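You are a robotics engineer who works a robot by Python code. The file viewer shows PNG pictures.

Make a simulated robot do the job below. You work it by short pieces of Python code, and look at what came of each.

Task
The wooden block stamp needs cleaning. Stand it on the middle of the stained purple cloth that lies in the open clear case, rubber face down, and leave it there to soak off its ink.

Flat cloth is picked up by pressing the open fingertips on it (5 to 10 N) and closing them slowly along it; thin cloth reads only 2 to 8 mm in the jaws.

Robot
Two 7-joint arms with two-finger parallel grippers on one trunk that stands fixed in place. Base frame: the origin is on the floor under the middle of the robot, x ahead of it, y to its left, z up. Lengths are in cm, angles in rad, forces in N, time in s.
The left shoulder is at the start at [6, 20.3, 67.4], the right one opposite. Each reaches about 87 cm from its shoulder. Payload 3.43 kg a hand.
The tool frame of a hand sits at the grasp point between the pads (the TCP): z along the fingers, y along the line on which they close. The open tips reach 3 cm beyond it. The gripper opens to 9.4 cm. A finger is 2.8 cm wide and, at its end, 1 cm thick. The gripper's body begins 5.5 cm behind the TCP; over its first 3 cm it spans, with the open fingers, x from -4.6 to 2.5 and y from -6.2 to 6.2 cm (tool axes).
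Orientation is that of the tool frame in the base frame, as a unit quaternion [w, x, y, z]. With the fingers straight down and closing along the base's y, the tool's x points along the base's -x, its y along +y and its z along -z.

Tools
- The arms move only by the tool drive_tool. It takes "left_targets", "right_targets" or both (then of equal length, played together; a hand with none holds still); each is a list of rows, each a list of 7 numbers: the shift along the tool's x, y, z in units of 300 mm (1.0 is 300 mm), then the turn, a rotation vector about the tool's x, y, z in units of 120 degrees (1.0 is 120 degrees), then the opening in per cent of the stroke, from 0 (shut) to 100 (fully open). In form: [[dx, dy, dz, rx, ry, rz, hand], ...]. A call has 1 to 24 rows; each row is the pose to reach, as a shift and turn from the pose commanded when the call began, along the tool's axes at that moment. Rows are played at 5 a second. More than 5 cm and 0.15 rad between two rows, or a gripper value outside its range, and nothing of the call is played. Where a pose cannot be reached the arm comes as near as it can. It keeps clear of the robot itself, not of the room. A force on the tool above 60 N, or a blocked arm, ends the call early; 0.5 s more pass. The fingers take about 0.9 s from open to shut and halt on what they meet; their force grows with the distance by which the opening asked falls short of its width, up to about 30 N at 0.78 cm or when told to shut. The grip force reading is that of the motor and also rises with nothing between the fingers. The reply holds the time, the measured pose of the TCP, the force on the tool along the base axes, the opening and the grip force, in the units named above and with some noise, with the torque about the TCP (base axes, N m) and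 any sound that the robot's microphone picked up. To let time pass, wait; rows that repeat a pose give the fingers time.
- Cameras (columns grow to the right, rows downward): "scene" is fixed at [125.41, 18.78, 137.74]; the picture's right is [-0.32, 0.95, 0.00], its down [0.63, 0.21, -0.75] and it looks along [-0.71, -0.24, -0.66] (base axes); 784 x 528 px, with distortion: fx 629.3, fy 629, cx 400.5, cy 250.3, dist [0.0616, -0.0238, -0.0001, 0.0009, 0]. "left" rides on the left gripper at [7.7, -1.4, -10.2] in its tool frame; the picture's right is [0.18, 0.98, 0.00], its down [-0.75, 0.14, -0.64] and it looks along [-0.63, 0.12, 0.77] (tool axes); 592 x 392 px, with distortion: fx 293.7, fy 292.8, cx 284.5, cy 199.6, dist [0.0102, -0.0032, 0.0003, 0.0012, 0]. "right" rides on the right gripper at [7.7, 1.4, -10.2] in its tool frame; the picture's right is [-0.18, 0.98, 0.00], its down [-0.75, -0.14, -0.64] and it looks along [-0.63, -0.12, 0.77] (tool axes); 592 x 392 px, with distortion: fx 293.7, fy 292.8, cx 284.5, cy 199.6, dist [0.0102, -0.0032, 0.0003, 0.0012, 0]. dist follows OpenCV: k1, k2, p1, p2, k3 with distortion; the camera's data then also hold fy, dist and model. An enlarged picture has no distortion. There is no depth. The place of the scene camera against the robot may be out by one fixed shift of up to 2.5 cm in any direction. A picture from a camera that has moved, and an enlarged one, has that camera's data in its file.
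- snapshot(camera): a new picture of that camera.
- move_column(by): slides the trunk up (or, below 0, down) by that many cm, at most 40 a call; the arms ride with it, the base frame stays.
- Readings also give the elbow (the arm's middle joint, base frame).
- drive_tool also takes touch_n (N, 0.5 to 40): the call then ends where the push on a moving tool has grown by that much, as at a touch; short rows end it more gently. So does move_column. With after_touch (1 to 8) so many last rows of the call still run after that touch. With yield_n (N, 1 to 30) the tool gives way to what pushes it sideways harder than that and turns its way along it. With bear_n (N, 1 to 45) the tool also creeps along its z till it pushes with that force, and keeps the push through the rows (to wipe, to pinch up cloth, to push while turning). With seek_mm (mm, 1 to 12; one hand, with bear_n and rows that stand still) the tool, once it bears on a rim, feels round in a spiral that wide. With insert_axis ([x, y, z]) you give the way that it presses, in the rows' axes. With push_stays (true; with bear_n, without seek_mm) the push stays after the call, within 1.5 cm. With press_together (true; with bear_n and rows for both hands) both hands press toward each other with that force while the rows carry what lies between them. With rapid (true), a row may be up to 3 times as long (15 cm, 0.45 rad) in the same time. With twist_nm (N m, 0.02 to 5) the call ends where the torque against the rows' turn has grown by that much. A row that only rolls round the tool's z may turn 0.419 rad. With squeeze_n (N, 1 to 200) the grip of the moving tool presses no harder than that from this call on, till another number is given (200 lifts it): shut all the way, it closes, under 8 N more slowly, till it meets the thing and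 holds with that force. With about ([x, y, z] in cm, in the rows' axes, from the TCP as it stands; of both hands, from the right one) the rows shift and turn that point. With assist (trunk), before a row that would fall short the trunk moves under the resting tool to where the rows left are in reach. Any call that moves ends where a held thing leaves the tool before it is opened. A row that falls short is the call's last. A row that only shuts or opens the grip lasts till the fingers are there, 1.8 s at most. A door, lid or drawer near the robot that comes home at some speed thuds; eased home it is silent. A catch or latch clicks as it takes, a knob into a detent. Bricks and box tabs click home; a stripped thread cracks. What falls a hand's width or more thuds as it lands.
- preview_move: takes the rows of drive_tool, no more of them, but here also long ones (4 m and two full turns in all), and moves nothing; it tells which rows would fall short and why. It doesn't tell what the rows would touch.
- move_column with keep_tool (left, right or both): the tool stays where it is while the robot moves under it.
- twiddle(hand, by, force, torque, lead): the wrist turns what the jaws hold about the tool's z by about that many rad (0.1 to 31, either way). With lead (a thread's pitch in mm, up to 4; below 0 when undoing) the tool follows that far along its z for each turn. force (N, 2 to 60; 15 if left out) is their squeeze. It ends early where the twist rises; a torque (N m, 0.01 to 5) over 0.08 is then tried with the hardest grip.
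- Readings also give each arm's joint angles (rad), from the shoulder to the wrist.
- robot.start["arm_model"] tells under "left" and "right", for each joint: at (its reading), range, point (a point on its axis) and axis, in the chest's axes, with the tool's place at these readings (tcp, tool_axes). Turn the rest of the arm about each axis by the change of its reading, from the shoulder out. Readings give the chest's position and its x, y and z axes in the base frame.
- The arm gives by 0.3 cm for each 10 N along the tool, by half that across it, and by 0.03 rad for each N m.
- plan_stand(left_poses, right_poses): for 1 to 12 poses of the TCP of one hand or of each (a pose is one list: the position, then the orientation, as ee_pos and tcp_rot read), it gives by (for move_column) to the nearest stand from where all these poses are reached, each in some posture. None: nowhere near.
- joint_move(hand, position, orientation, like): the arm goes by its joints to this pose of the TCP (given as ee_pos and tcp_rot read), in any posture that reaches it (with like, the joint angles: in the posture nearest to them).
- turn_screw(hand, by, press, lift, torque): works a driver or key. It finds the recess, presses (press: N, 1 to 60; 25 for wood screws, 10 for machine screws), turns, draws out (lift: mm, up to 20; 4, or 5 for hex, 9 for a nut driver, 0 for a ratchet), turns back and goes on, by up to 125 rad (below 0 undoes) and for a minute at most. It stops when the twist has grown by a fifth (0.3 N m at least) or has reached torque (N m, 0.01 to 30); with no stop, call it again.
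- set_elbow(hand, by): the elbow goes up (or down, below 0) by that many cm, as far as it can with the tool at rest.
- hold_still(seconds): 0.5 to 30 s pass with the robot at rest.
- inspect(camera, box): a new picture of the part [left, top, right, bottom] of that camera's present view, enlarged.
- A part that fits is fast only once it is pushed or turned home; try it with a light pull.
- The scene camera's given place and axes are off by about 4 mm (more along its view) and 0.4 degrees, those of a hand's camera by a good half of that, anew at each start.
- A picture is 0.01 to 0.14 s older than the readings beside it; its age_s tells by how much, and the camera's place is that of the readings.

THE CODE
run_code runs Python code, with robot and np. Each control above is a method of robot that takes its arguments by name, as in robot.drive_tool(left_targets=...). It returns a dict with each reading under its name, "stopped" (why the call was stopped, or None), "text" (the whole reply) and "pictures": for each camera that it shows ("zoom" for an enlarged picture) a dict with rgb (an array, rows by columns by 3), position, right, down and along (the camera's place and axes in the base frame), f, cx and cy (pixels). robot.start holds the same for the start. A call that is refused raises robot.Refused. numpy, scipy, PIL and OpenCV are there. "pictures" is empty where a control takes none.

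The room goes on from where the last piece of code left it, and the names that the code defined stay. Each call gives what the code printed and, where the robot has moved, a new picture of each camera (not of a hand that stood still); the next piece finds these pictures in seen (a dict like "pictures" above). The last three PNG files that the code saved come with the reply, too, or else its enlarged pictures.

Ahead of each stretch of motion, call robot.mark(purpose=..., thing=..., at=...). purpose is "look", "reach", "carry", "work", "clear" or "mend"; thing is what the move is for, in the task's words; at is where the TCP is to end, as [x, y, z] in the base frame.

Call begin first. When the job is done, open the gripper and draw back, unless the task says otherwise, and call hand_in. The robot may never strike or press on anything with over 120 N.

Request:
begin()

```text
The code runs in /workdir/runs/start0.
time: 0.0
left_ee_pos: [28.85, 12.16, 96.12]
left_tcp_rot: [-0.001, 0.001, 1.0, 0.0]
left_contact_force: [-0.7, -0.6, -0.4]
left_moment: [-0.01, 0.01, 0.02]
left_gripper_width: 9.41
left_finger_force: 0.0
left_joint angles: [-0.565, -0.021, 0.253, 1.414, -0.255, 1.995, 0.742]
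left_elbow: [7.85, 30.09, 100.54]
right_ee_pos: [28.81, -12.33, 96.12]
right_tcp_rot: [0.0, 0.001, 1.0, 0.0]
right_contact_force: [0.7, 0.0, -0.6]
right_moment: [0.01, -0.01, -0.02]
right_gripper_width: 9.37
right_finger_force: 0.0
right_joint angles: [-0.442, -0.026, 0.372, 1.414, -0.251, 1.998, 0.735]
right_elbow: [7.84, -29.66, 100.54]
trunk travel left (down, up): [-22.9, 2.1]
chest position: [0.04, -0.05, 67.22]
chest axes: [[1.0, -0.0002, -0.0012], [0.0002, 1.0, 0.0], [0.0012, 0.0, 1.0]]
at 0 s; pictures: scene, right, left
```

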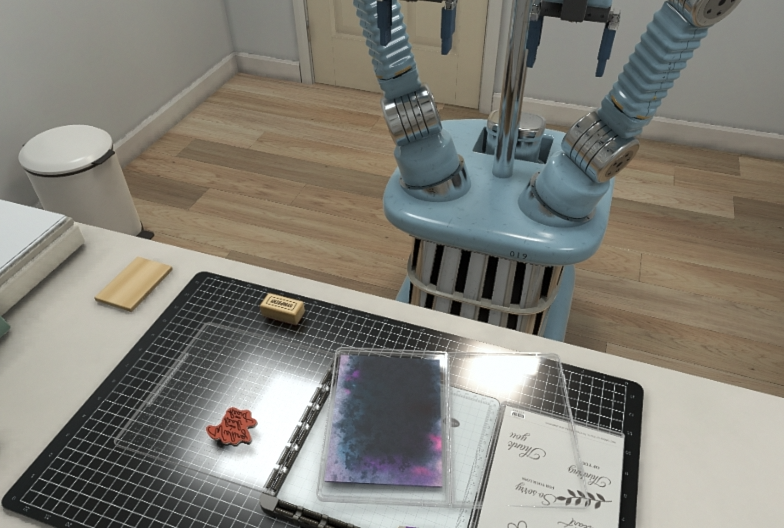

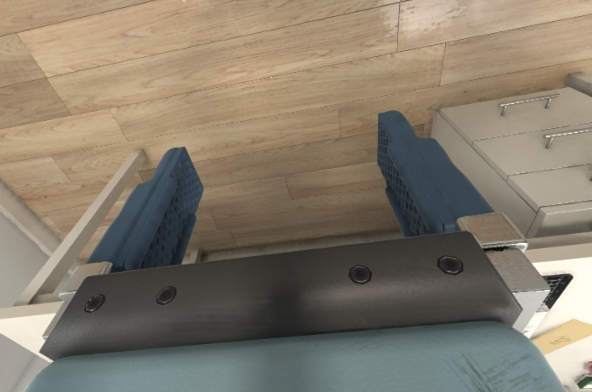

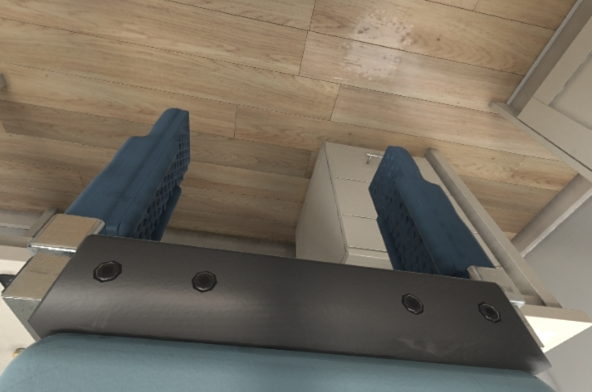

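```python
print(robot.start.keys())
for k,v in robot.start['pictures'].items():
    print(k,{a:b for a,b in v.items() if a!='rgb'})
print(robot.start['arm_model'])
a=robot.inspect(camera='scene',box=[240,275,330,340])
b=robot.inspect(camera='scene',box=[290,330,610,528])
c=robot.inspect(camera='scene',box=[0,180,400,528])
print({k:v for k,v in a['pictures']['zoom'].items() if k!='rgb'}, a['pictures']['zoom']['rgb'].shape)
```

```text
dict_keys(['stopped', 'text', 'time', 'left_ee_pos', 'left_tcp_rot', 'left_contact_force', 'left_moment', 'left_gripper_width', 'left_finger_force', 'left_joint angles', 'left_elbow', 'right_ee_pos', 'right_tcp_rot', 'right_contact_force', 'right_moment', 'right_gripper_width', 'right_finger_force', 'right_joint angles', 'right_elbow', 'trunk travel left (down, up)', 'chest position', 'chest axes', 'pictures', 'arm_model'])
scene {'position': array([125.41,  18.78, 137.74]), 'right': array([-0.3209,  0.9471,  0.    ]), 'down': array([ 0.6267,  0.2123, -0.7498]), 'along': array([-0.7102, -0.2406, -0.6616]), 'f': 629.3, 'cx': 400.5, 'cy': 250.3, 'fy': 629.0, 'dist': array([ 0.0616, -0.0238, -0.0001,  0.0009,  0.    ]), 'model': 'radial', 'age_s': 0.089}
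right {'position': array([ 21.16, -10.72, 106.52]), 'right': array([1.846e-01, 9.828e-01, 9.000e-04]), 'down': array([ 0.7542, -0.1422,  0.641 ]), 'along': array([ 0.6301, -0.1176, -0.7675]), 'f': 293.7, 'cx': 284.5, 'cy': 199.6, 'fy': 292.8, 'dist': array([ 0.0102, -0.0032,  0.0003,  0.0012,  0.    ]), 'model': 'radial', 'age_s': 0.049}
left {'position': array([ 21.01,  10.62, 106.35]), 'right': array([-1.850e-01,  9.827e-01,  3.000e-04]), 'down': array([0.7532, 0.1416, 0.6425]), 'along': array([ 0.6313,  0.1191, -0.7663]), 'f': 293.7, 'cx': 284.5, 'cy': 199.6, 'fy': 292.8, 'dist': array([ 0.0102, -0.0032,  0.0003,  0.0012,  0.    ]), 'model': 'radial', 'age_s': 0.022}
{'left': {'at': [-0.56618, -0.02059, 0.2529, 1.41389, -0.25447, 1.99526, 0.74159], 'range': [[-2.25147, 2.25147], [-1.46608, 2.05949], [-2.56563, 2.56563], [0.03491, 2.56563], [-2.86234, 2.86234], [-2.00713, 2.00713], [-3.00197, 3.00197]], 'point': [[5.94, 14.73, -15.09], [5.92, 20.28, 0.11], [5.73, 23.92, 9.74], [7.78, 29.92, 33.2], [14.12, 25.34, 40.61], [28.58, 12.08, 49.5], [28.59, 12.08, 42.5]], 'axis': [[-0.0011, 0.3429, 0.9394], [0.5367, 0.7928, -0.2888], [0.0185, -0.3532, -0.9354], [0.7307, 0.6433, -0.2285], [-0.6712, 0.6157, -0.4128], [0.6758, 0.7371, 0.0009], [-0.0013, 0.0, 1.0]], 'slides': [False, False, False, False, False, False, False], 'tcp': [28.61, 12.08, 29.0], 'tool_axes': [[-1.0, 0.0004, -0.0013], [0.0004, 1.0, 0.0], [0.0013, 0.0, -1.0]]}, 'right': {'at': [-0.44087, -0.02548, 0.37141, 1.41302, -0.25203, 1.99823, 0.73478], 'range': [[-2.25147, 2.25147], [-1.46608, 2.05949], [-2.56563, 2.56563], [0.03491, 2.56563], [-2.86234, 2.86234], [-2.00713, 2.00713], [-3.00197, 3.00197]], 'point': [[5.94, -14.73, -15.09], [5.92, -20.28, 0.11], [5.67, -23.92, 9.74], [7.6, -29.94, 33.21], [13.96, -25.41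, 40.64], [28.5, -12.28, 49.59], [28.51, -12.27, 42.59]], 'axis': [[0.0011, 0.3429, -0.9394], [-0.4271, 0.8495, 0.3096], [-0.0241, -0.353, 0.9353], [-0.7261, 0.6493, 0.2263], [0.6749, 0.6098, 0.4156], [-0.6703, 0.7421, -0.0005], [0.0012, 0.0004, -1.0]], 'slides': [False, False, False, False, False, False, False], 'tcp': [28.52, -12.27, 29.09], 'tool_axes': [[-1.0, 0.0003, -0.0012], [0.0003, 1.0, 0.0004], [0.0012, 0.0004, -1.0]]}}
{'position': array([125.41,  18.78, 137.74]), 'right': array([-0.3209,  0.9471,  0.    ]), 'down': array([ 0.6267,  0.2123, -0.7498]), 'along': array([-0.7102, -0.2406, -0.6616]), 'f': 5106.4, 'cx': 1326.4, 'cy': -199.8, 'age_s': 0.089} (527, 784, 3)
at 0 s; pictures: 002_zoom.png, 003_zoom.png, 004_zoom.png
```

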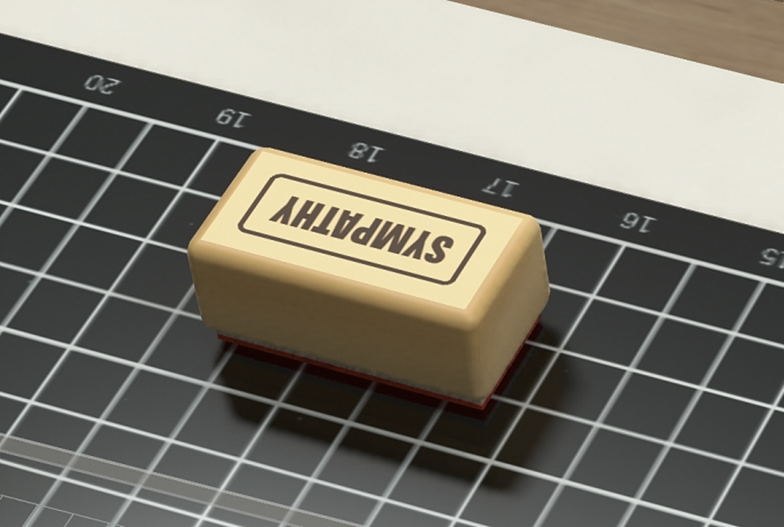

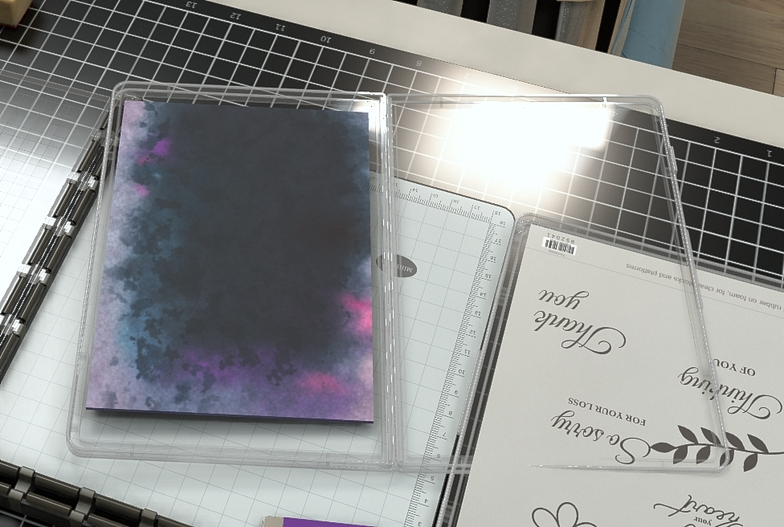

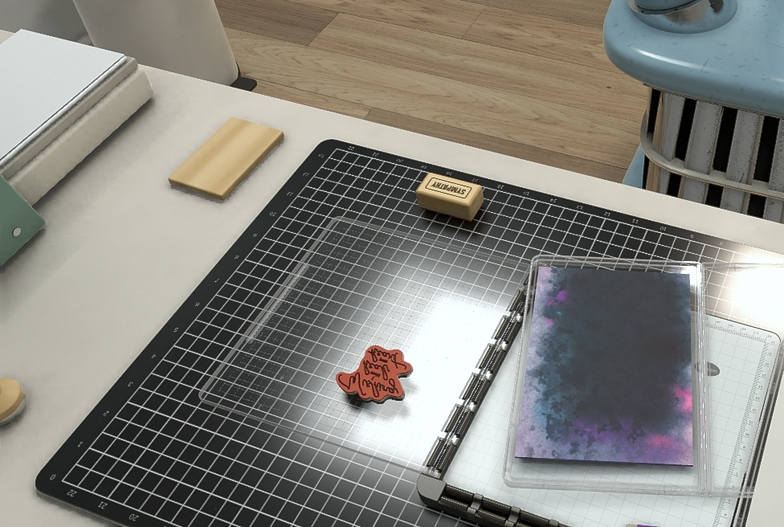

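```python
import cv2
from PIL import Image
def ray(p,u,v):
    if 'dist' in p:
        K=np.array([[p['f'],0,p['cx']],[0,p['fy'],p['cy']],[0,0,1]])
        x,y=cv2.undistortPoints(np.array([[[u,v]]],float),K,np.array(p['dist'])).ravel()
    else:
        x=(u-p['cx'])/p['f'];y=(v-p['cy'])/p.get('fy',p['f'])
    d=p['along']+x*p['right']+y*p['down']
    return np.array(p['position'],float),d/np.linalg.norm(d)
def onz(p,u,v,z):
    o,d=ray(p,u,v);return o+d*(z-o[2])/d[2]
def proj(p,P):
    q=np.array(P,float)-p['position']
    c=np.array([q@p['right'],q@p['down'],q@p['along']])
    K=np.array([[p['f'],0,p['cx']],[0,p.get('fy',p['f']),p['cy']],[0,0,1]])
    return cv2.projectPoints(c[None],np.zeros(3),np.zeros(3),K,np.array(p.get('dist',np.zeros(5)),float))[0].ravel()
def tri(*rs):
    A=np.zeros((3,3));B=np.zeros(3)
    for o,d in rs:
        M=np.eye(3)-np.outer(d,d);A+=M;B+=M@o
    P=np.linalg.solve(A,B)
    return P,[round(float(np.linalg.norm(np.cross(P-o,d))),2) for o,d in rs]
za,zb,zc=[x['pictures']['zoom'] for x in (a,b,c)]
for z in (70,72,74,76,78,80):
    p20=onz(za,102,84,z);p16=onz(za,638,221,z);p2=onz(zb,717,140,z)
    print(z,p20.round(1),p16.round(1),p2.round(1),np.linalg.norm(p20-p16)/4,np.linalg.norm(p20-p2)/18)
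d=robot.inspect(camera='right',box=[490,230,592,392])
e=robot.inspect(camera='left',box=[0,230,100,392])
f=robot.inspect(camera='scene',box=[560,340,784,528])
```

```text
70 [ 67.8 -25.1  70. ] [ 67.8 -14.1  70. ] [68.  24.8 70. ] 2.7659722769560435 2.775578327434731
72 [ 69.5 -23.8  72. ] [ 69.5 -13.1  72. ] [69.7 24.6 72. ] 2.6843079050352863 2.693630340206071
74 [ 71.2 -22.5  74. ] [ 71.2 -12.1  74. ] [71.4 24.5 74. ] 2.602643533114528 2.611682352977411
76 [ 72.9 -21.2  76. ] [ 72.9 -11.2  76. ] [73.1 24.3 76. ] 2.5209791611937713 2.5297343657487503
78 [ 74.6 -19.9  78. ] [ 74.6 -10.2  78. ] [74.8 24.1 78. ] 2.439314789273016 2.4477863785200897
80 [ 76.3 -18.6  80. ] [76.3 -9.2 80. ] [76.5 23.9 80. ] 2.357650417352259 2.3658383912914296
at 0 s; pictures: 005_zoom.png, 006_zoom.png, 007_zoom.png
```

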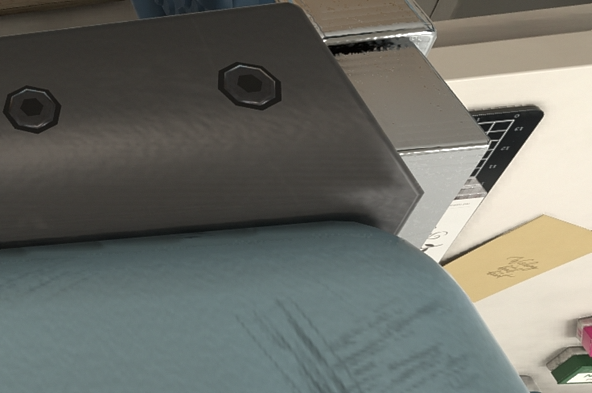

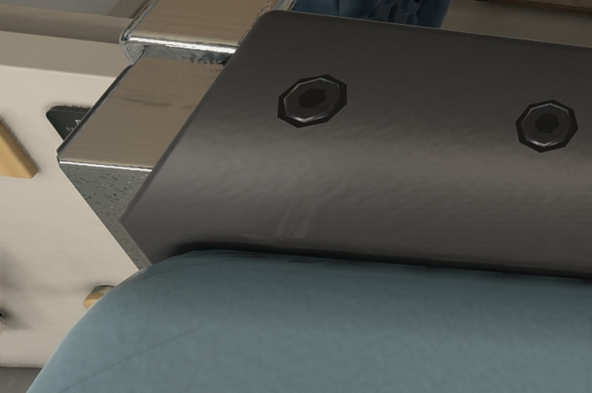

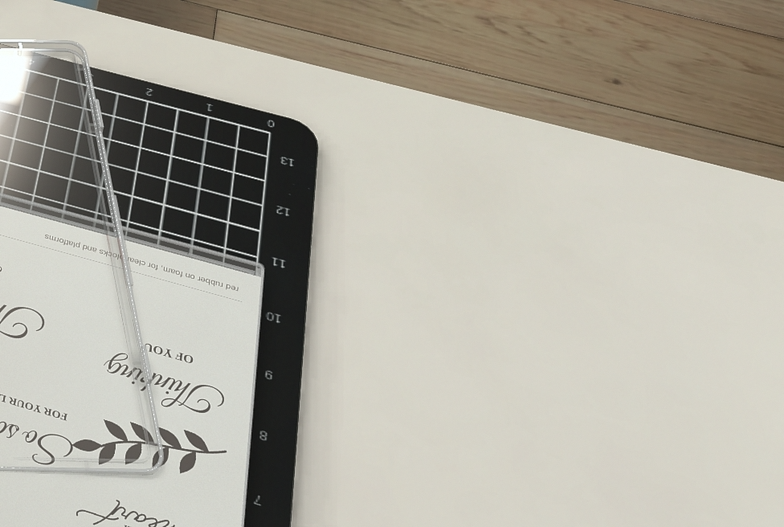

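```python
zd,ze,zf=[x['pictures']['zoom'] for x in (d,e,f)]
for r_,s_ in (((519,129),(288,161)),((506,148),(283,211)),((493,166),(279,263)),((517,116),(271,123))):
    print(tri(ray(zd,*r_),ray(zf,*s_)))
print('wood plate corner',tri(ray(ze,38,174),ray(zc,222,198)))
print('mat corner',tri(ray(ze,48,108),ray(zc,323,141)))
for Z in (75.0,75.6,76.2):
    print('Z',Z)
    for uv in ((219,340),(487,410),(542,328)):
        print(' rubber',onz(za,*uv,Z).round(2))
    for h in (2.4,2.8,3.2):
        print(' top',h,[onz(za,*uv,Z+h).round(2)[:2] for uv in ((201,240),(463,310),(524,219),(268,152))])
    for h in (0.5,1.5,2.5):
        pts=np.array([onz(zb,*uv,Z+h) for uv in ((123,100),(368,112),(372,421),(86,407))])
        print(' cloth',h,pts.round(1)[:,:2].tolist(),pts.mean(0).round(2))
g=robot.inspect(camera='scene',box=[250,430,400,528])
h_=robot.inspect(camera='scene',box=[300,335,450,435])
i_=robot.inspect(camera='scene',box=[380,430,530,528])
```

```text
(array([74.83186928, 29.94205325, 75.70279352]), [0.31, 0.31])
(array([77.36486489, 29.94021661, 75.68082477]), [0.27, 0.27])
(array([79.89971087, 29.93807166, 75.67055209]), [0.27, 0.27])
(array([73.05336031, 29.14570516, 75.69598345]), [0.3, 0.3])
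wood plate corner (array([ 81.59423547, -34.32974342,  75.58791872]), [0.23, 0.23])
mat corner (array([ 72.19864091, -30.02380821,  75.43198483]), [0.24, 0.24])
Z 75.0
 rubber [ 76.77 -17.09  75.  ]
 rubber [ 76.75 -12.2   75.  ]
 rubber [ 74.81 -12.13  75.  ]
 top 2.4 [array([ 76.76, -17.04]), array([ 76.79, -12.32]), array([ 74.64, -12.26]), array([ 74.61, -16.94])]
 top 2.8 [array([ 77.08, -16.8 ]), array([ 77.12, -12.11]), array([ 74.98, -12.06]), array([ 74.94, -16.71])]
 top 3.2 [array([ 77.4 , -16.56]), array([ 77.44, -11.9 ]), array([ 75.32, -11.85]), array([ 75.28, -16.47])]
 cloth 0.5 [[79.8, -4.7], [76.5, 7.4], [92.5, 12.1], [95.8, 0.3]] [86.17  3.79 75.5 ]
 cloth 1.5 [[80.5, -4.3], [77.3, 7.6], [93.0, 12.3], [96.3, 0.6]] [86.8   4.04 76.5 ]
 cloth 2.5 [[81.3, -3.9], [78.1, 7.7], [93.6, 12.4], [96.8, 0.9]] [87.43  4.28 77.5 ]
Z 75.6
 rubber [ 77.24 -16.75  75.6 ]
 rubber [ 77.21 -11.91  75.6 ]
 rubber [ 75.29 -11.84  75.6 ]
 top 2.4 [array([ 77.24, -16.68]), array([ 77.28, -12.01]), array([ 75.15, -11.95]), array([ 75.11, -16.59])]
 top 2.8 [array([ 77.57, -16.44]), array([ 77.6, -11.8]), array([ 75.48, -11.75]), array([ 75.45, -16.35])]
 top 3.2 [array([ 77.89, -16.21]), array([ 77.92, -11.6 ]), array([ 75.82, -11.54]), array([ 75.79, -16.12])]
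 cloth 0.5 [[80.3, -4.5], [77.0, 7.5], [92.8, 12.2], [96.1, 0.5]] [86.55  3.94 76.1 ]
 cloth 1.5 [[81.0, -4.1], [77.8, 7.7], [93.3, 12.3], [96.6, 0.8]] [87.18  4.18 77.1 ]
 cloth 2.5 [[81.7, -3.7], [78.6, 7.9], [93.9, 12.4], [97.1, 1.1]] [87.81  4.42 78.1 ]
Z 76.2
 rubber [ 77.7 -16.4  76.2]
 rubber [ 77.68 -11.61  76.2 ]
 rubber [ 75.77 -11.54  76.2 ]
 top 2.4 [array([ 77.73, -16.32]), array([ 77.76, -11.7 ]), array([ 75.65, -11.65]), array([ 75.62, -16.23])]
 top 2.8 [array([ 78.05, -16.09]), array([ 78.08, -11.49]), array([ 75.99, -11.44]), array([ 75.96, -16.  ])]
 top 3.2 [array([ 78.37, -15.85]), array([ 78.4 , -11.29]), array([ 76.33, -11.23]), array([ 76.29, -15.76])]
 cloth 0.5 [[80.7, -4.2], [77.5, 7.6], [93.1, 12.3], [96.4, 0.7]] [86.93  4.08 76.7 ]
 cloth 1.5 [[81.4, -3.9], [78.3, 7.8], [93.7, 12.4], [96.9, 1.0]] [87.56  4.32 77.7 ]
 cloth 2.5 [[82.2, -3.5], [79.1, 8.0], [94.2, 12.5], [97.3, 1.3]] [88.19  4.56 78.7 ]
at 0 s; pictures: 008_zoom.png, 009_zoom.png, 010_zoom.png
```

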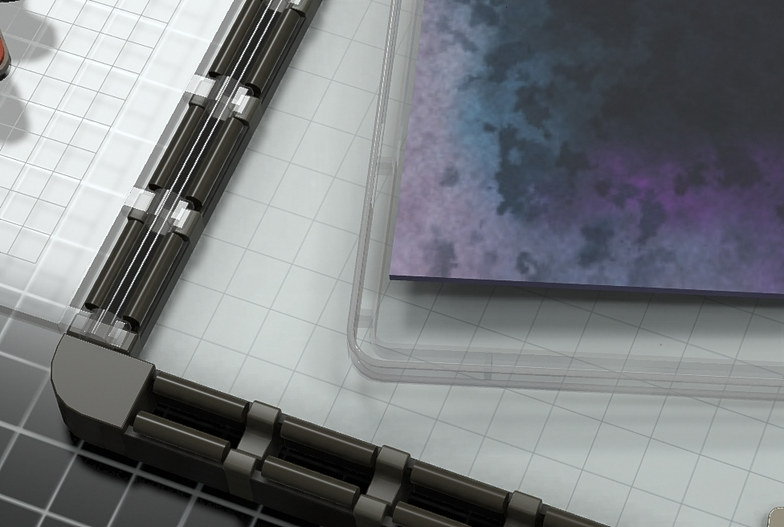

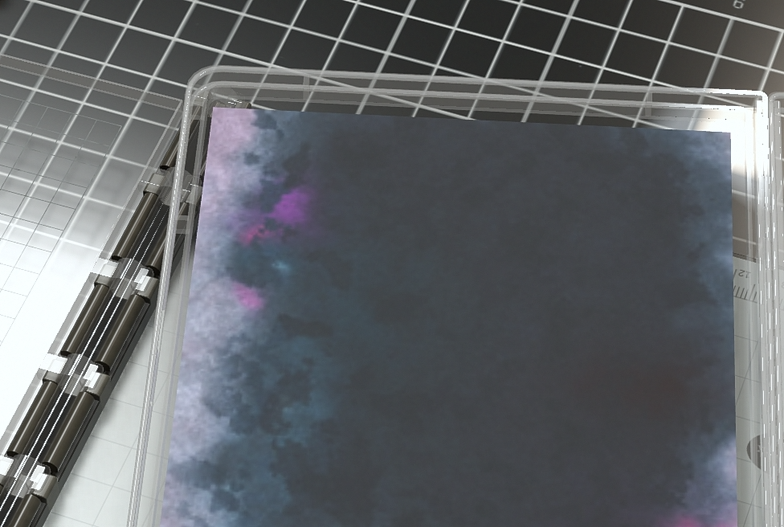

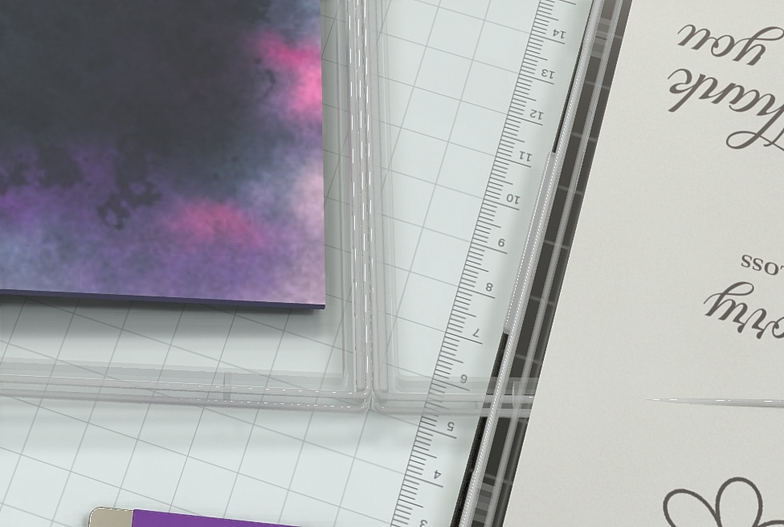

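```python
from scipy.spatial.transform import Rotation as Rot, Slerp
from scipy.optimize import least_squares
AM=robot.start['arm_model']
def q2R(q): return Rot.from_quat([q[1],q[2],q[3],q[0]])
def R2q(R):
    x,y,z,w=R.as_quat();return [float(w),float(x),float(y),float(z)]
def fk(hand,q,chest=(0.04,-0.05,67.22)):
    m=AM[hand];R=np.eye(3);t=np.zeros(3);pts=[]
    for i in range(7):
        p=np.array(m['point'][i]);ax=np.array(m['axis'][i]);ax/=np.linalg.norm(ax)
        pts.append(R@p+t+chest)
        Ri=Rot.from_rotvec(ax*(q[i]-m['at'][i])).as_matrix()
        t=t+R@(p-Ri@p);R=R@Ri
    return R@np.array(m['tcp'])+t+chest,R@np.array(m['tool_axes']).T,np.array(pts)
for q4 in (0.035,0.1,0.15,0.2,0.3,0.4,0.5,0.6):
    q=list(AM['left']['at']);q[3]=q4
    _,_,pts=fk('left',q);print(q4,np.linalg.norm(pts[5]-pts[1]).round(2))
def ori(pitch,az,up=True):
    p,a_=np.radians([pitch,az])
    z=np.array([np.cos(p)*np.cos(a_),np.cos(p)*np.sin(a_),-np.sin(p)])
    x=np.array([np.sin(p)*np.cos(a_),np.sin(p)*np.sin(a_),np.cos(p)])*(1 if up else -1)
    return Rot.from_matrix(np.c_[x,np.cross(z,x),z])
for hand,az in (('left',-11),('right',17)):
  for pitch in (20,25,28,30,35,40):
    R1=ori(pitch,0);R2=ori(pitch,az)
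    P1=np.array([76.2-1.6,-14.3,75.7+3.1]);P2=np.array([87.3-1.6*np.cos(np.radians(az)),4.2-1.6*np.sin(np.radians(az)),77.3+3.1])
    out=[]
    for P,R in ((P1,R1),(P2,R2)):
        r=robot.plan_stand(**{hand+'_poses':[list(map(float,P))+R2q(R)]})
        W=P-20.5*R.as_matrix()[:,2]
        out.append((r['text'][:110],np.linalg.norm(W-[5.96,20.25 if hand=='left' else -20.3,69.43]).round(1)))
    print(hand,pitch,out)
robot.inspect(camera='scene',box=[490,0,640,100]);robot.inspect(camera='scene',box=[350,0,480,80]);
```

```text
0.035 66.11
0.1 66.28
0.15 66.36
0.2 66.4
0.3 66.35
0.4 66.13
0.5 65.76
0.6 65.21
left 20 [('by: 0.0', np.float64(62.5)), ('by: None', np.float64(64.6))]
left 25 [('by: None', np.float64(63.4)), ('by: None', np.float64(65.7))]
left 28 [('by: None', np.float64(64.1)), ('by: None', np.float64(66.5))]
left 30 [('by: None', np.float64(64.6)), ('by: None', np.float64(67.0))]
left 35 [('by: None', np.float64(65.8)), ('by: None', np.float64(68.4))]
left 40 [('by: None', np.float64(67.1)), ('by: None', np.float64(69.9))]
right 20 [('by: 0.0', np.float64(52.4)), ('by: None', np.float64(66.6))]
right 25 [('by: 0.0', np.float64(53.5)), ('by: None', np.float64(67.7))]
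right 28 [('by: 0.0', np.float64(54.3)), ('by: None', np.float64(68.4))]
right 30 [('by: 0.0', np.float64(54.9)), ('by: None', np.float64(68.9))]
right 35 [('by: 0.0', np.float64(56.3)), ('by: None', np.float64(70.3))]
right 40 [('by: 0.0', np.float64(57.8)), ('by: None', np.float64(71.8))]
at 0 s; pictures: scene, 035_zoom.png, 036_zoom.png
```

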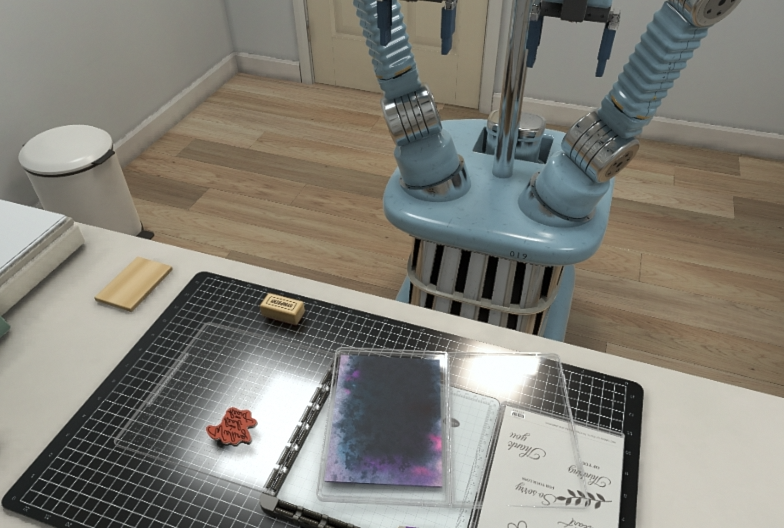

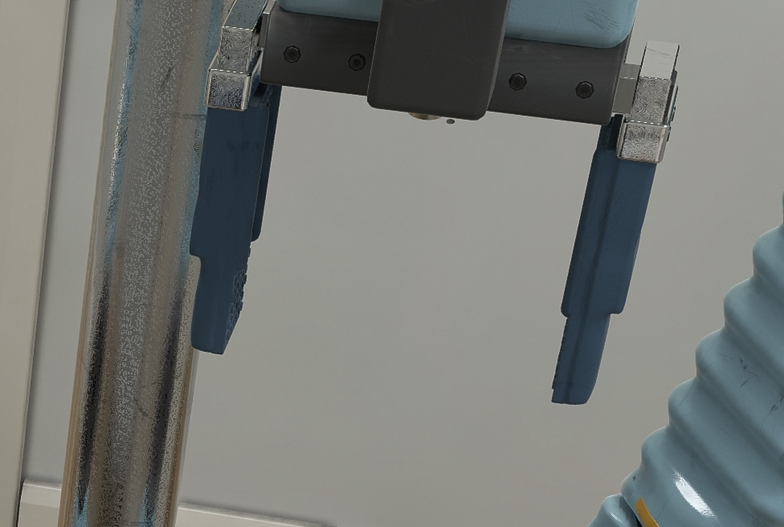

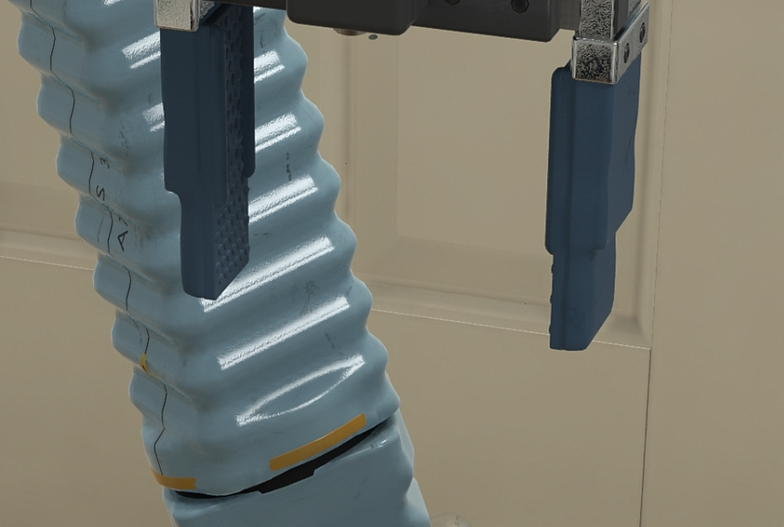

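```python
def rows_from(P0,R0,poses):
    out=[]
    for P,R,g_ in poses:
        d_=R0.inv().apply(np.array(P)-P0)/30
        rv=(R0.inv()*R).as_rotvec()/np.radians(120)
        out.append([*map(float,d_),*map(float,rv),float(g_)])
    return out
S={h:(np.array(robot.start[h+'_ee_pos']),q2R(robot.start[h+'_tcp_rot'])) for h in ('left','right')}
for hand,az in (('left',-11),('right',17)):
  for up in (True,False):
   for pitch in (15,25):
    R1=ori(pitch,0,up);R2=ori(pitch,az,up)
    P1=np.array([76.2-1.6,-14.3,75.7+3.1]);P2=np.array([87.3-1.6*np.cos(np.radians(az)),4.2-1.6*np.sin(np.radians(az)),77.3+3.1])
    for nm,P,R in (('pick',P1,R1),('place',P2,R2)):
        r=robot.preview_move(**{hand+'_targets':rows_from(*S[hand],[(P,R,100)])})
        print(hand,up,pitch,nm,r['text'][:600].replace('\n',' | '))
```

```text
left True 15 pick every row is in reach
left True 15 place every row is in reach
left True 25 pick every row is in reach
left True 25 place every row is in reach
left False 15 pick every row is in reach
left False 15 place every row is in reach
left False 25 pick every row is in reach
left False 25 place every row is in reach
right True 15 pick every row is in reach
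right True 15 place every row is in reach
right True 25 pick every row is in reach
right True 25 place right hand would fall short: row 1 (row 1: the arm is stretched; short by 2.4 cm and 0.122 rad; no clear posture reaches the last pose from here; with assist the robot looks for a place from which the rows are in reach)
right False 15 pick every row is in reach
right False 15 place every row is in reach
right False 25 pick every row is in reach
right False 25 place right hand would fall short: row 1 (row 1: the arm is stretched; short by 3.3 cm and 0.07 rad; no clear posture reaches the last pose from here; with assist the robot looks for a place from which the rows are in reach)
at 0 s; pictures: scene
```

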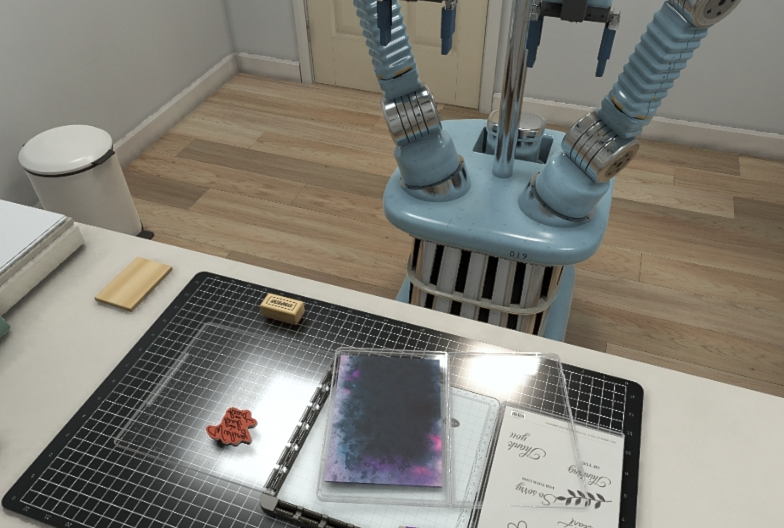

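```python
hand='left';az=-11
for up in (True,False):
   for pitch in (27,29,31,33,36,40,45):
    R1=ori(pitch,0,up);R2=ori(pitch,az,up)
    P1=np.array([76.2-1.6,-14.3,75.7+3.1]);P2=np.array([87.3-1.6*np.cos(np.radians(az)),4.2-1.6*np.sin(np.radians(az)),77.3+3.1])
    for nm,P,R in (('pick',P1,R1),('place',P2,R2)):
        r=robot.preview_move(**{hand+'_targets':rows_from(*S[hand],[(P,R,100)])})
        W=P-20.5*R.as_matrix()[:,2]
        print(hand,up,pitch,nm,np.linalg.norm(W-[5.96,20.25,69.43]).round(1),r['text'][:300].replace('\n',' | '))
print(r.keys())
# table edge
for uv in ((110,232),(400,302),(700,371)):
    print(onz(robot.start['pictures']['scene'],*uv,75.4).round(1))
```

```text
left True 27 pick 63.9 every row is in reach
left True 27 place 66.2 left hand would fall short: row 1 (row 1: joint 7 at its end (1 is at the shoulder); short by 0.6 cm and 0.035 rad; no clear posture reaches the last pose from here; with assist the robot looks for a place from which the rows are in reach)
left True 29 pick 64.3 every row is in reach
left True 29 place 66.7 left hand would fall short: row 1 (row 1: joint 7 at its end (1 is at the shoulder); short by 1.3 cm and 0.07 rad; no clear posture reaches the last pose from here; with assist the robot looks for a place from which the rows are in reach)
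left True 31 pick 64.8 every row is in reach
left True 31 place 67.3 left hand would fall short: row 1 (row 1: joint 7 at its end (1 is at the shoulder); short by 2.0 cm and 0.105 rad; no clear posture reaches the last pose from here; with assist the robot looks for a place from which the rows are in reach)
left True 33 pick 65.3 every row is in reach
left True 33 place 67.8 left hand would fall short: row 1 (row 1: the arm is stretched; short by 2.9 cm and 0.14 rad; no clear posture reaches the last pose from here; with assist the robot looks for a place from which the rows are in reach)
left True 36 pick 66.0 left hand would fall short: row 1 (row 1: the arm is stretched; short by 0.5 cm and 0.017 rad; no clear posture reaches the last pose from here; it does with the tool turned by [0.0, -0.524, 0.0] rad about the base axes; with assist the robot looks for a place from which the rows are in reach)
left True 36 place 68.7 left hand would fall short: row 1 (row 1: the arm is stretched; short by 4.3 cm and 0.227 rad; no clear posture reaches the last pose from here; with assist the robot looks for a place from which the rows are in reach)
left True 40 pick 67.1 left hand would fall short: row 1 (row 1: the arm is stretched; short by 2.7 cm and 0.157 rad; no clear posture reaches the last pose from here; it does with the tool turned by [0.0, -0.524, 0.0] rad about the base axes; with assist the robot looks for a place from which the rows are in reach)
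left True 40 place 69.9 left hand would fall short: row 1 (row 1: the arm is stretched; short by 6.5 cm and 0.314 rad; no clear posture reaches the last pose from here; with assist the robot looks for a place from which the rows are in reach)
left True 45 pick 68.5 left hand would fall short: row 1 (row 1: the arm is stretched; short by 6.3 cm and 0.349 rad; no clear posture reaches the last pose from here; it does with the tool turned by [-0.262, -0.367, -0.262] rad about the base axes; with assist the robot looks for a place from which the rows are in reach)
left True 45 place 71.5 left hand would fall short: row 1 (row 1: the arm is stretched; short by 9.4 cm and 0.454 rad; no clear posture reaches the last pose from here; with assist the robot looks for a place from which the rows are in reach)
left False 27 pick 63.9 every row is in reach
left False 27 place 66.2 left hand would fall short: row 1 (row 1: the arm is stretched; short by 0.6 cm and 0.0 rad; no clear posture reaches the last pose from here; with assist the robot looks for a place from which the rows are in reach)
left False 29 pick 64.3 every row is in reach
left False 29 place 66.7 left hand would fall short: row 1 (row 1: the arm is stretched; short by 1.6 cm and 0.035 rad; no clear posture reaches the last pose from here; with assist the robot looks for a place from which the rows are in reach)
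left False 31 pick 64.8 every row is in reach
left False 31 place 67.3 left hand would fall short: row 1 (row 1: the arm is stretched; short by 2.6 cm and 0.052 rad; no clear posture reaches the last pose from here; with assist the robot looks for a place from which the rows are in reach)
left False 33 pick 65.3 every row is in reach
left False 33 place 67.8 left hand would fall short: row 1 (row 1: the arm is stretched; short by 3.8 cm and 0.07 rad; no clear posture reaches the last pose from here; with assist the robot looks for a place from which the rows are in reach)
left False 36 pick 66.0 left hand would fall short: row 1 (row 1: the arm is stretched; short by 0.4 cm and 0.0 rad; no clear posture reaches the last pose from here; it does with the tool turned by [0.0, -0.524, 0.0] rad about the base axes; with assist the robot looks for a place from which the rows are in reach)
left False 36 place 68.7 left hand would fall short: row 1 (row 1: the arm is stretched; short by 5.8 cm and 0.105 rad; no clear posture reaches the last pose from here; with assist the robot looks for a place from which the rows are in reach)
left False 40 pick 67.1 left hand would fall short: row 1 (row 1: the arm is stretched; short by 2.5 cm and 0.035 rad; no clear posture reaches the last pose from here; it does with the tool turned by [0.0, -0.524, 0.0] rad about the base axes; with assist the robot looks for a place from which the rows are in reach)
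left False 40 place 69.9 left hand would fall short: row 1 (row 1: the arm is stretched; short by 8.4 cm and 0.122 rad; no clear posture reaches the last pose from here; with assist the robot looks for a place from which the rows are in reach)
left False 45 pick 68.5 left hand would fall short: row 1 (row 1: the arm is stretched; short by 5.4 cm and 0.087 rad; no clear posture reaches the last pose from here; it does with the tool turned by [-0.262, -0.367, -0.262] rad about the base axes; with assist the robot looks for a place from which the rows are in reach)
left False 45 place 71.5 left hand would fall short: row 1 (row 1: the arm is stretched; short by 11.6 cm and 0.157 rad; no clear posture reaches the last pose from here; with assist the robot looks for a place from which the rows are in reach)
dict_keys(['stopped', 'text', 'left hand would fall short', 'pictures'])
[ 68.8 -47.4  75.4]
[68.7 -0.5 75.4]
[67.8 37.7 75.4]
at 0 s; pictures: scene
```

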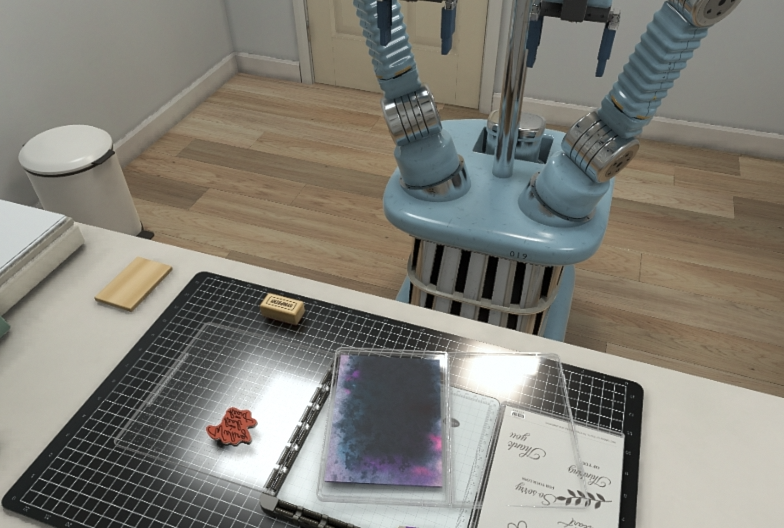

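```python
sh=np.array([5.96,20.25,67.33])
def ok(P,R):
    return 'every row' in robot.preview_move(left_targets=rows_from(*S['left'],[(P,R,100)]))['text']
for el in (5,20,45,65):
    u=np.array([np.cos(np.radians(el)),0,np.sin(np.radians(el))]);R=ori(40-el,0,False)
    lo,hi=62,70
    for _ in range(7):
        m=(lo+hi)/2
        if ok(sh+m*u+20.5*R.as_matrix()[:,2],R): lo=m
        else: hi=m
    print(el,round(lo,2))
PITCH=24
def bez(pts,s):
    pts=[np.array(p,float) for p in pts]
    while len(pts)>1: pts=[(1-s)*p+s*q for p,q in zip(pts,pts[1:])]
    return pts[0]
P0,R0=S['left']
Rdown=q2R([0,0,1,0])
def Rin(s): return Rot.from_euler('y',-np.radians(90-PITCH)*s)*Rot.from_euler('z',-np.pi*s)*Rdown
print((Rin(1).inv()*ori(PITCH,0)).magnitude())
PRE=np.array([68.5,-14.3,84.5])
path=[(bez([P0,[52,10,96],PRE],s),Rin(s),100) for s in np.linspace(0,1,9)[1:]]
for az in (0,-4,-8):
    Rp=ori(PITCH,az);fw=np.array([np.cos(np.radians(az)),np.sin(np.radians(az)),0])
    PL=np.array([87.4,4.2,77.5+3.0])-1.9*fw
    full=path+[([74.3,-14.3,78.7],ori(PITCH,0),100),([74.3,-13.5,83.5],ori(PITCH,0),100),(PL+[0,0,3]-1.2*fw,Rp,100),(PL,Rp,100)]
    print(az,robot.preview_move(left_targets=rows_from(P0,R0,full))['text'])
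```

```text
5 66.69
20 66.69
45 66.69
65 66.62
1.6529836499704674e-16
0 every row is in reach
-4 left hand would fall short: row 11 (row 11: the arm is stretched; short by 19.7 cm and 5.986 rad; another posture of the arm reaches the last pose; with assist the robot looks for a place from which the rows are in reach)
-8 left hand would fall short: row 11 (row 11: the arm is stretched; short by 19.8 cm and 5.917 rad; another posture of the arm reaches the last pose; with assist the robot looks for a place from which the rows are in reach)
at 0 s; pictures: scene
```

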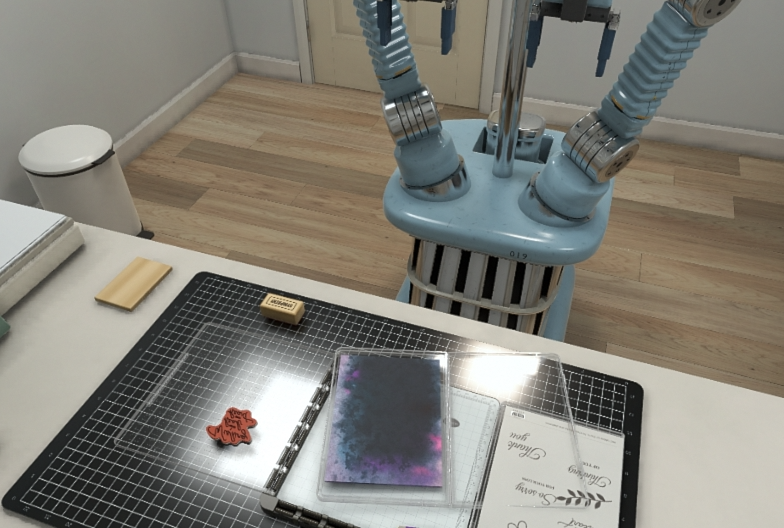

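```python
PITCH=25
def show(r):
    for k in ('stopped','time','left_ee_pos','left_tcp_rot','left_contact_force','left_moment','left_gripper_width','left_finger_force','left_joint angles','left_elbow','chest position','trunk travel left (down, up)'): print(k,r.get(k))
    print([l for l in r['text'].split('\n') if not l.startswith(('left_','right_','chest','time','trunk'))])
VIA=np.array([66.0,-12.5,87.5]);S1=0.86
w=np.r_[0.35,0.7,np.ones(20),0.7,0.35];ss=np.cumsum(w)/w.sum()
def mk(Pa): return [(bez([Pa,[53,10,Pa[2]-1],VIA],s),Rin(S1*s),100) for s in ss]
rows=np.array(rows_from(P0,R0,mk(P0)))
dr=np.diff(np.vstack([np.zeros(7),rows]),axis=0)
mxp,mxr=np.linalg.norm(dr[:,:3],axis=1).max()*30,np.linalg.norm(dr[:,3:6],axis=1).max()*np.radians(120)
while mxr>0.149:
    S1-=0.005
    rows=np.array(rows_from(P0,R0,mk(P0)));dr=np.diff(np.vstack([np.zeros(7),rows]),axis=0)
    mxr=np.linalg.norm(dr[:,3:6],axis=1).max()*np.radians(120)
t=robot.preview_move(left_targets=rows.tolist())['text'];print(S1,mxp,mxr,t)
if 'every row' in t:
    robot.mark(purpose='reach',thing='wooden block stamp',at=[74.3,-14.3,78.8])
    r=robot.move_column(by=2.0);show(r)
    Pa=np.array(r['left_ee_pos']);Ra=q2R(r['left_tcp_rot'])
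    poses=mk(Pa)
    r=robot.drive_tool(left_targets=rows_from(Pa,Ra,poses));show(r)
    CMD=poses[-1][:2]
```

```text
0.86 2.3689635261488964 0.1407973969761426 every row is in reach
stopped None
time 1.0
left_ee_pos [28.82, 12.03, 98.14]
left_tcp_rot [-0.001, 0.001, 1.0, 0.0]
left_contact_force [0.2, 0.1, -0.4]
left_moment [0.01, 0.0, -0.01]
left_gripper_width 9.41
left_finger_force 0.1
left_joint angles [-0.538, -0.023, 0.279, 1.417, -0.253, 1.993, 0.74]
left_elbow [7.76, 29.89, 102.53]
chest position [-0.01, 0.06, 69.28]
trunk travel left (down, up) [-24.9, 0.1]
[]
stopped None
time 7.0
left_ee_pos [66.05, -12.36, 87.62]
left_tcp_rot [0.101, 0.862, 0.196, 0.457]
left_contact_force [-0.8, -0.4, -0.2]
left_moment [-0.01, 0.02, -0.01]
left_gripper_width 9.41
left_finger_force 0.0
left_joint angles [-0.628, 0.834, 0.286, 0.986, -1.274, 1.058, -1.592]
left_elbow [27.87, 10.98, 94.48]
chest position [0.17, -0.03, 69.38]
trunk travel left (down, up) [-24.9, 0.1]
["left joints allow a turn about the tool's z of: [1.396, -4.712]"]
at 7 s; pictures: scene, right, left
```

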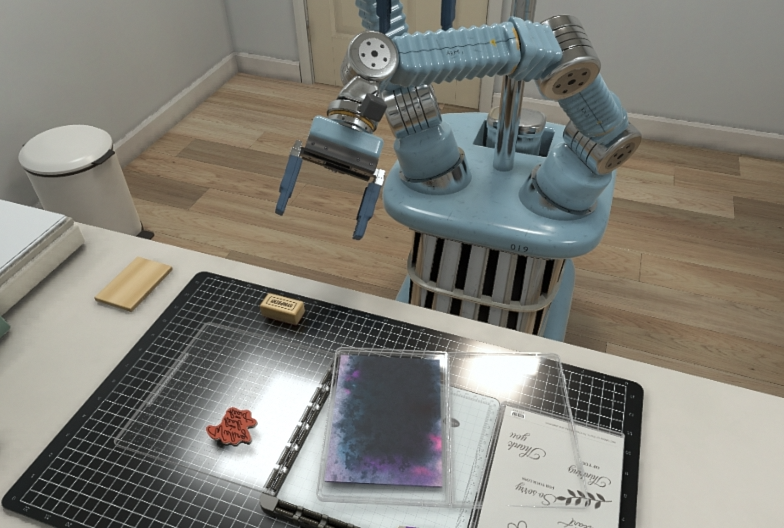

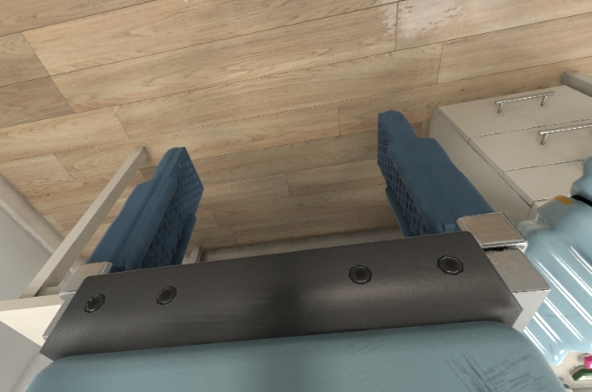

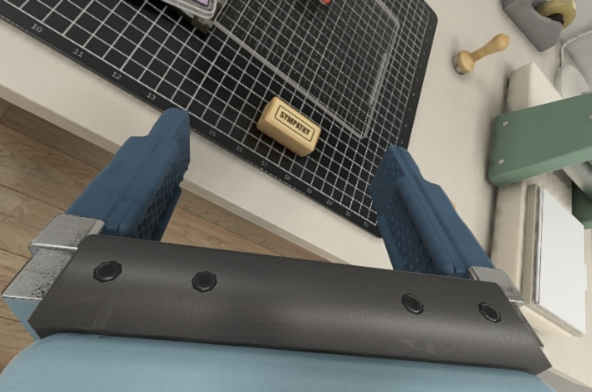

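```python
L1=seen['left']
l1=robot.inspect(camera='left',box=[215,85,365,205])['pictures']['zoom']
l2=robot.inspect(camera='left',box=[140,0,260,70])['pictures']['zoom']
s1=robot.inspect(camera='scene',box=[250,70,420,250])['pictures']['zoom']
```

```text
at 7 s; pictures: 120_zoom.png, 121_zoom.png, 122_zoom.png
```

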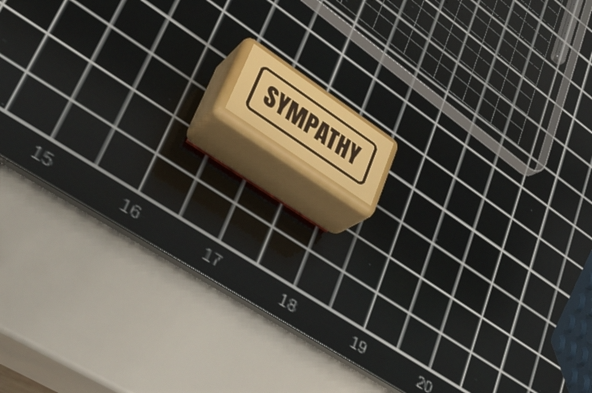

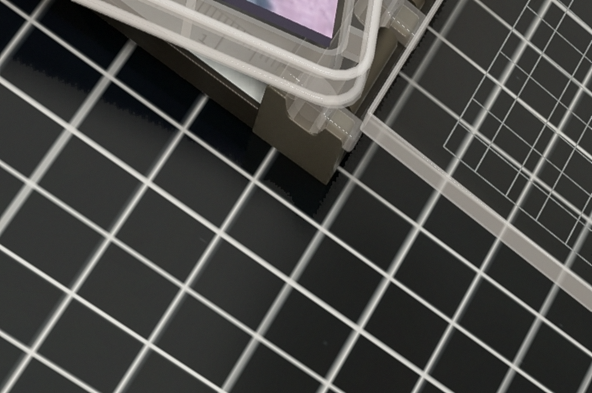

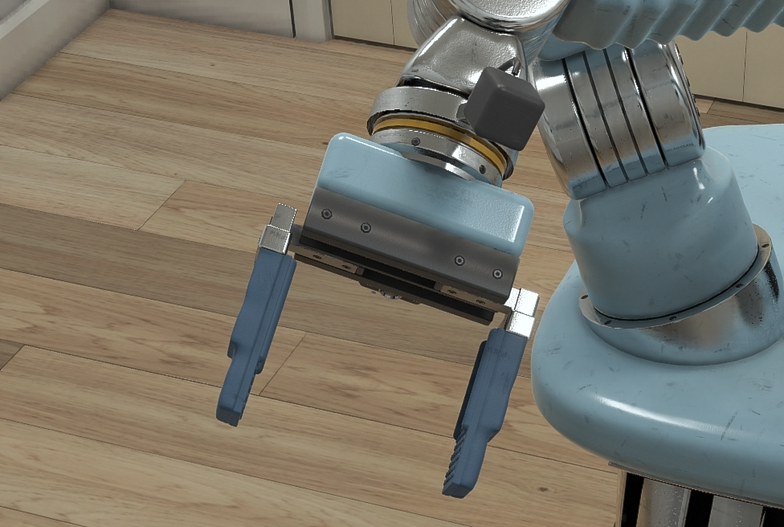

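```python
Pm=np.array(r['left_ee_pos']);Rm=q2R(r['left_tcp_rot'])
for sy in (1,-1):
    print('tip',sy,[proj(s1,Pm+Rm.apply([x,sy*y,3])).round(0).tolist() for x in (1.1,-1.1) for y in (4.7,5.7)])
nums={16:((131,209),(638,221)),17:((212,257),(501,187)),18:((288,303),(366,153)),19:((359,345),(232,118)),20:((425,385),(102,84))}
for n,(l,s) in nums.items():
    P,e_=tri(ray(l1,*l),ray(za,*s));print(n,P.round(2),e_)
for Z in (75,75.5,76):
    print(Z,np.linalg.norm(onz(l1,42,156,Z)-onz(l1,425,385,Z))/5)
# label frame corners (mid-arc)
fr=[((249,106),(483,229)),((265,69),(448,282)),((375,146),(239,226)),((361,182),(277,176))]
F=[]
for l,s in fr:
    P,e_=tri(ray(l1,*l),ray(za,*s));print('frame',P.round(2),e_);F.append(P)
print(np.mean(F,0))
zh=h_['pictures']['zoom']
print('cloth corner',tri(ray(l2,333,38),ray(zh,214,107)))
print('rim corner',tri(ray(l2,356,72),ray(zh,199,73)))
# screws
for l,s in (((107,271),(497,273)),((204,281),(459,260)),((412,303),(366,227)),((490,312),(326,213))):
    P,e_=tri(ray(L1,*l),ray(s1,*s));print('screw',Rm.inv().apply(P-Pm).round(2),e_)
```

```text
tip 1 [[230.0, 412.0], [207.0, 405.0], [227.0, 423.0], [205.0, 416.0]]
tip -1 [[436.0, 479.0], [457.0, 486.0], [428.0, 488.0], [448.0, 494.0]]
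16 [ 72.33 -11.88  75.35] [0.38, 0.38]
17 [ 72.33 -14.42  75.38] [0.39, 0.39]
18 [ 72.31 -16.98  75.4 ] [0.4, 0.4]
19 [ 72.3  -19.53  75.47] [0.4, 0.4]
20 [ 72.27 -22.06  75.51] [0.41, 0.41]
75 2.640639802975829
75.5 2.584384161668291
76 2.528128520360753
frame [ 75.37 -13.01  77.83] [0.39, 0.39]
frame [ 76.61 -13.02  77.82] [0.38, 0.38]
frame [ 76.57 -16.73  77.89] [0.36, 0.36]
frame [ 75.35 -16.7   77.88] [0.38, 0.38]
[ 75.97281709 -14.86155807  77.85711747]
cloth corner (array([81.1169184 , -4.26689239, 77.20982747]), [0.34, 0.34])
rim corner (array([80.53053991, -4.8635945 , 77.54673249]), [0.34, 0.34])
screw [ 2.12 -4.32 -6.55] [0.28, 0.28]
screw [ 2.26 -2.44 -6.58] [0.34, 0.34]
screw [ 2.67  1.84 -6.7 ] [0.33, 0.33]
screw [ 2.68  3.6  -6.72] [0.29, 0.29]
at 7 s; pictures: none, as the robot has not moved
```

```python
l3=robot.inspect(camera='left',box=[110,95,230,195])['pictures']['zoom']
l4=robot.inspect(camera='left',box=[340,135,460,235])['pictures']['zoom']
s2=robot.inspect(camera='scene',box=[262,165,392,250])['pictures']['zoom']
for sy,l in ((-1,l3),(1,l4)):
    print(sy,[(x,y,proj(l,Pm+Rm.apply([x,sy*y,3])).round(0).tolist(),proj(s2,Pm+Rm.apply([x,sy*y,3])).round(0).tolist()) for x in (1.1,-1.1) for y in (4.7,5.7)])
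```

```text
-1 [(1.1, 4.7, [374.0, 76.0], [531.0, 422.0]), (1.1, 5.7, [287.0, 61.0], [575.0, 436.0]), (-1.1, 4.7, [377.0, 232.0], [514.0, 440.0]), (-1.1, 5.7, [299.0, 220.0], [557.0, 454.0])]
1 [(1.1, 4.7, [218.0, 46.0], [107.0, 285.0]), (1.1, 5.7, [290.0, 58.0], [61.0, 270.0]), (-1.1, 4.7, [157.0, 181.0], [101.0, 307.0]), (-1.1, 5.7, [224.0, 191.0], [56.0, 292.0])]
at 7 s; pictures: 123_zoom.png, 124_zoom.png, 125_zoom.png
```

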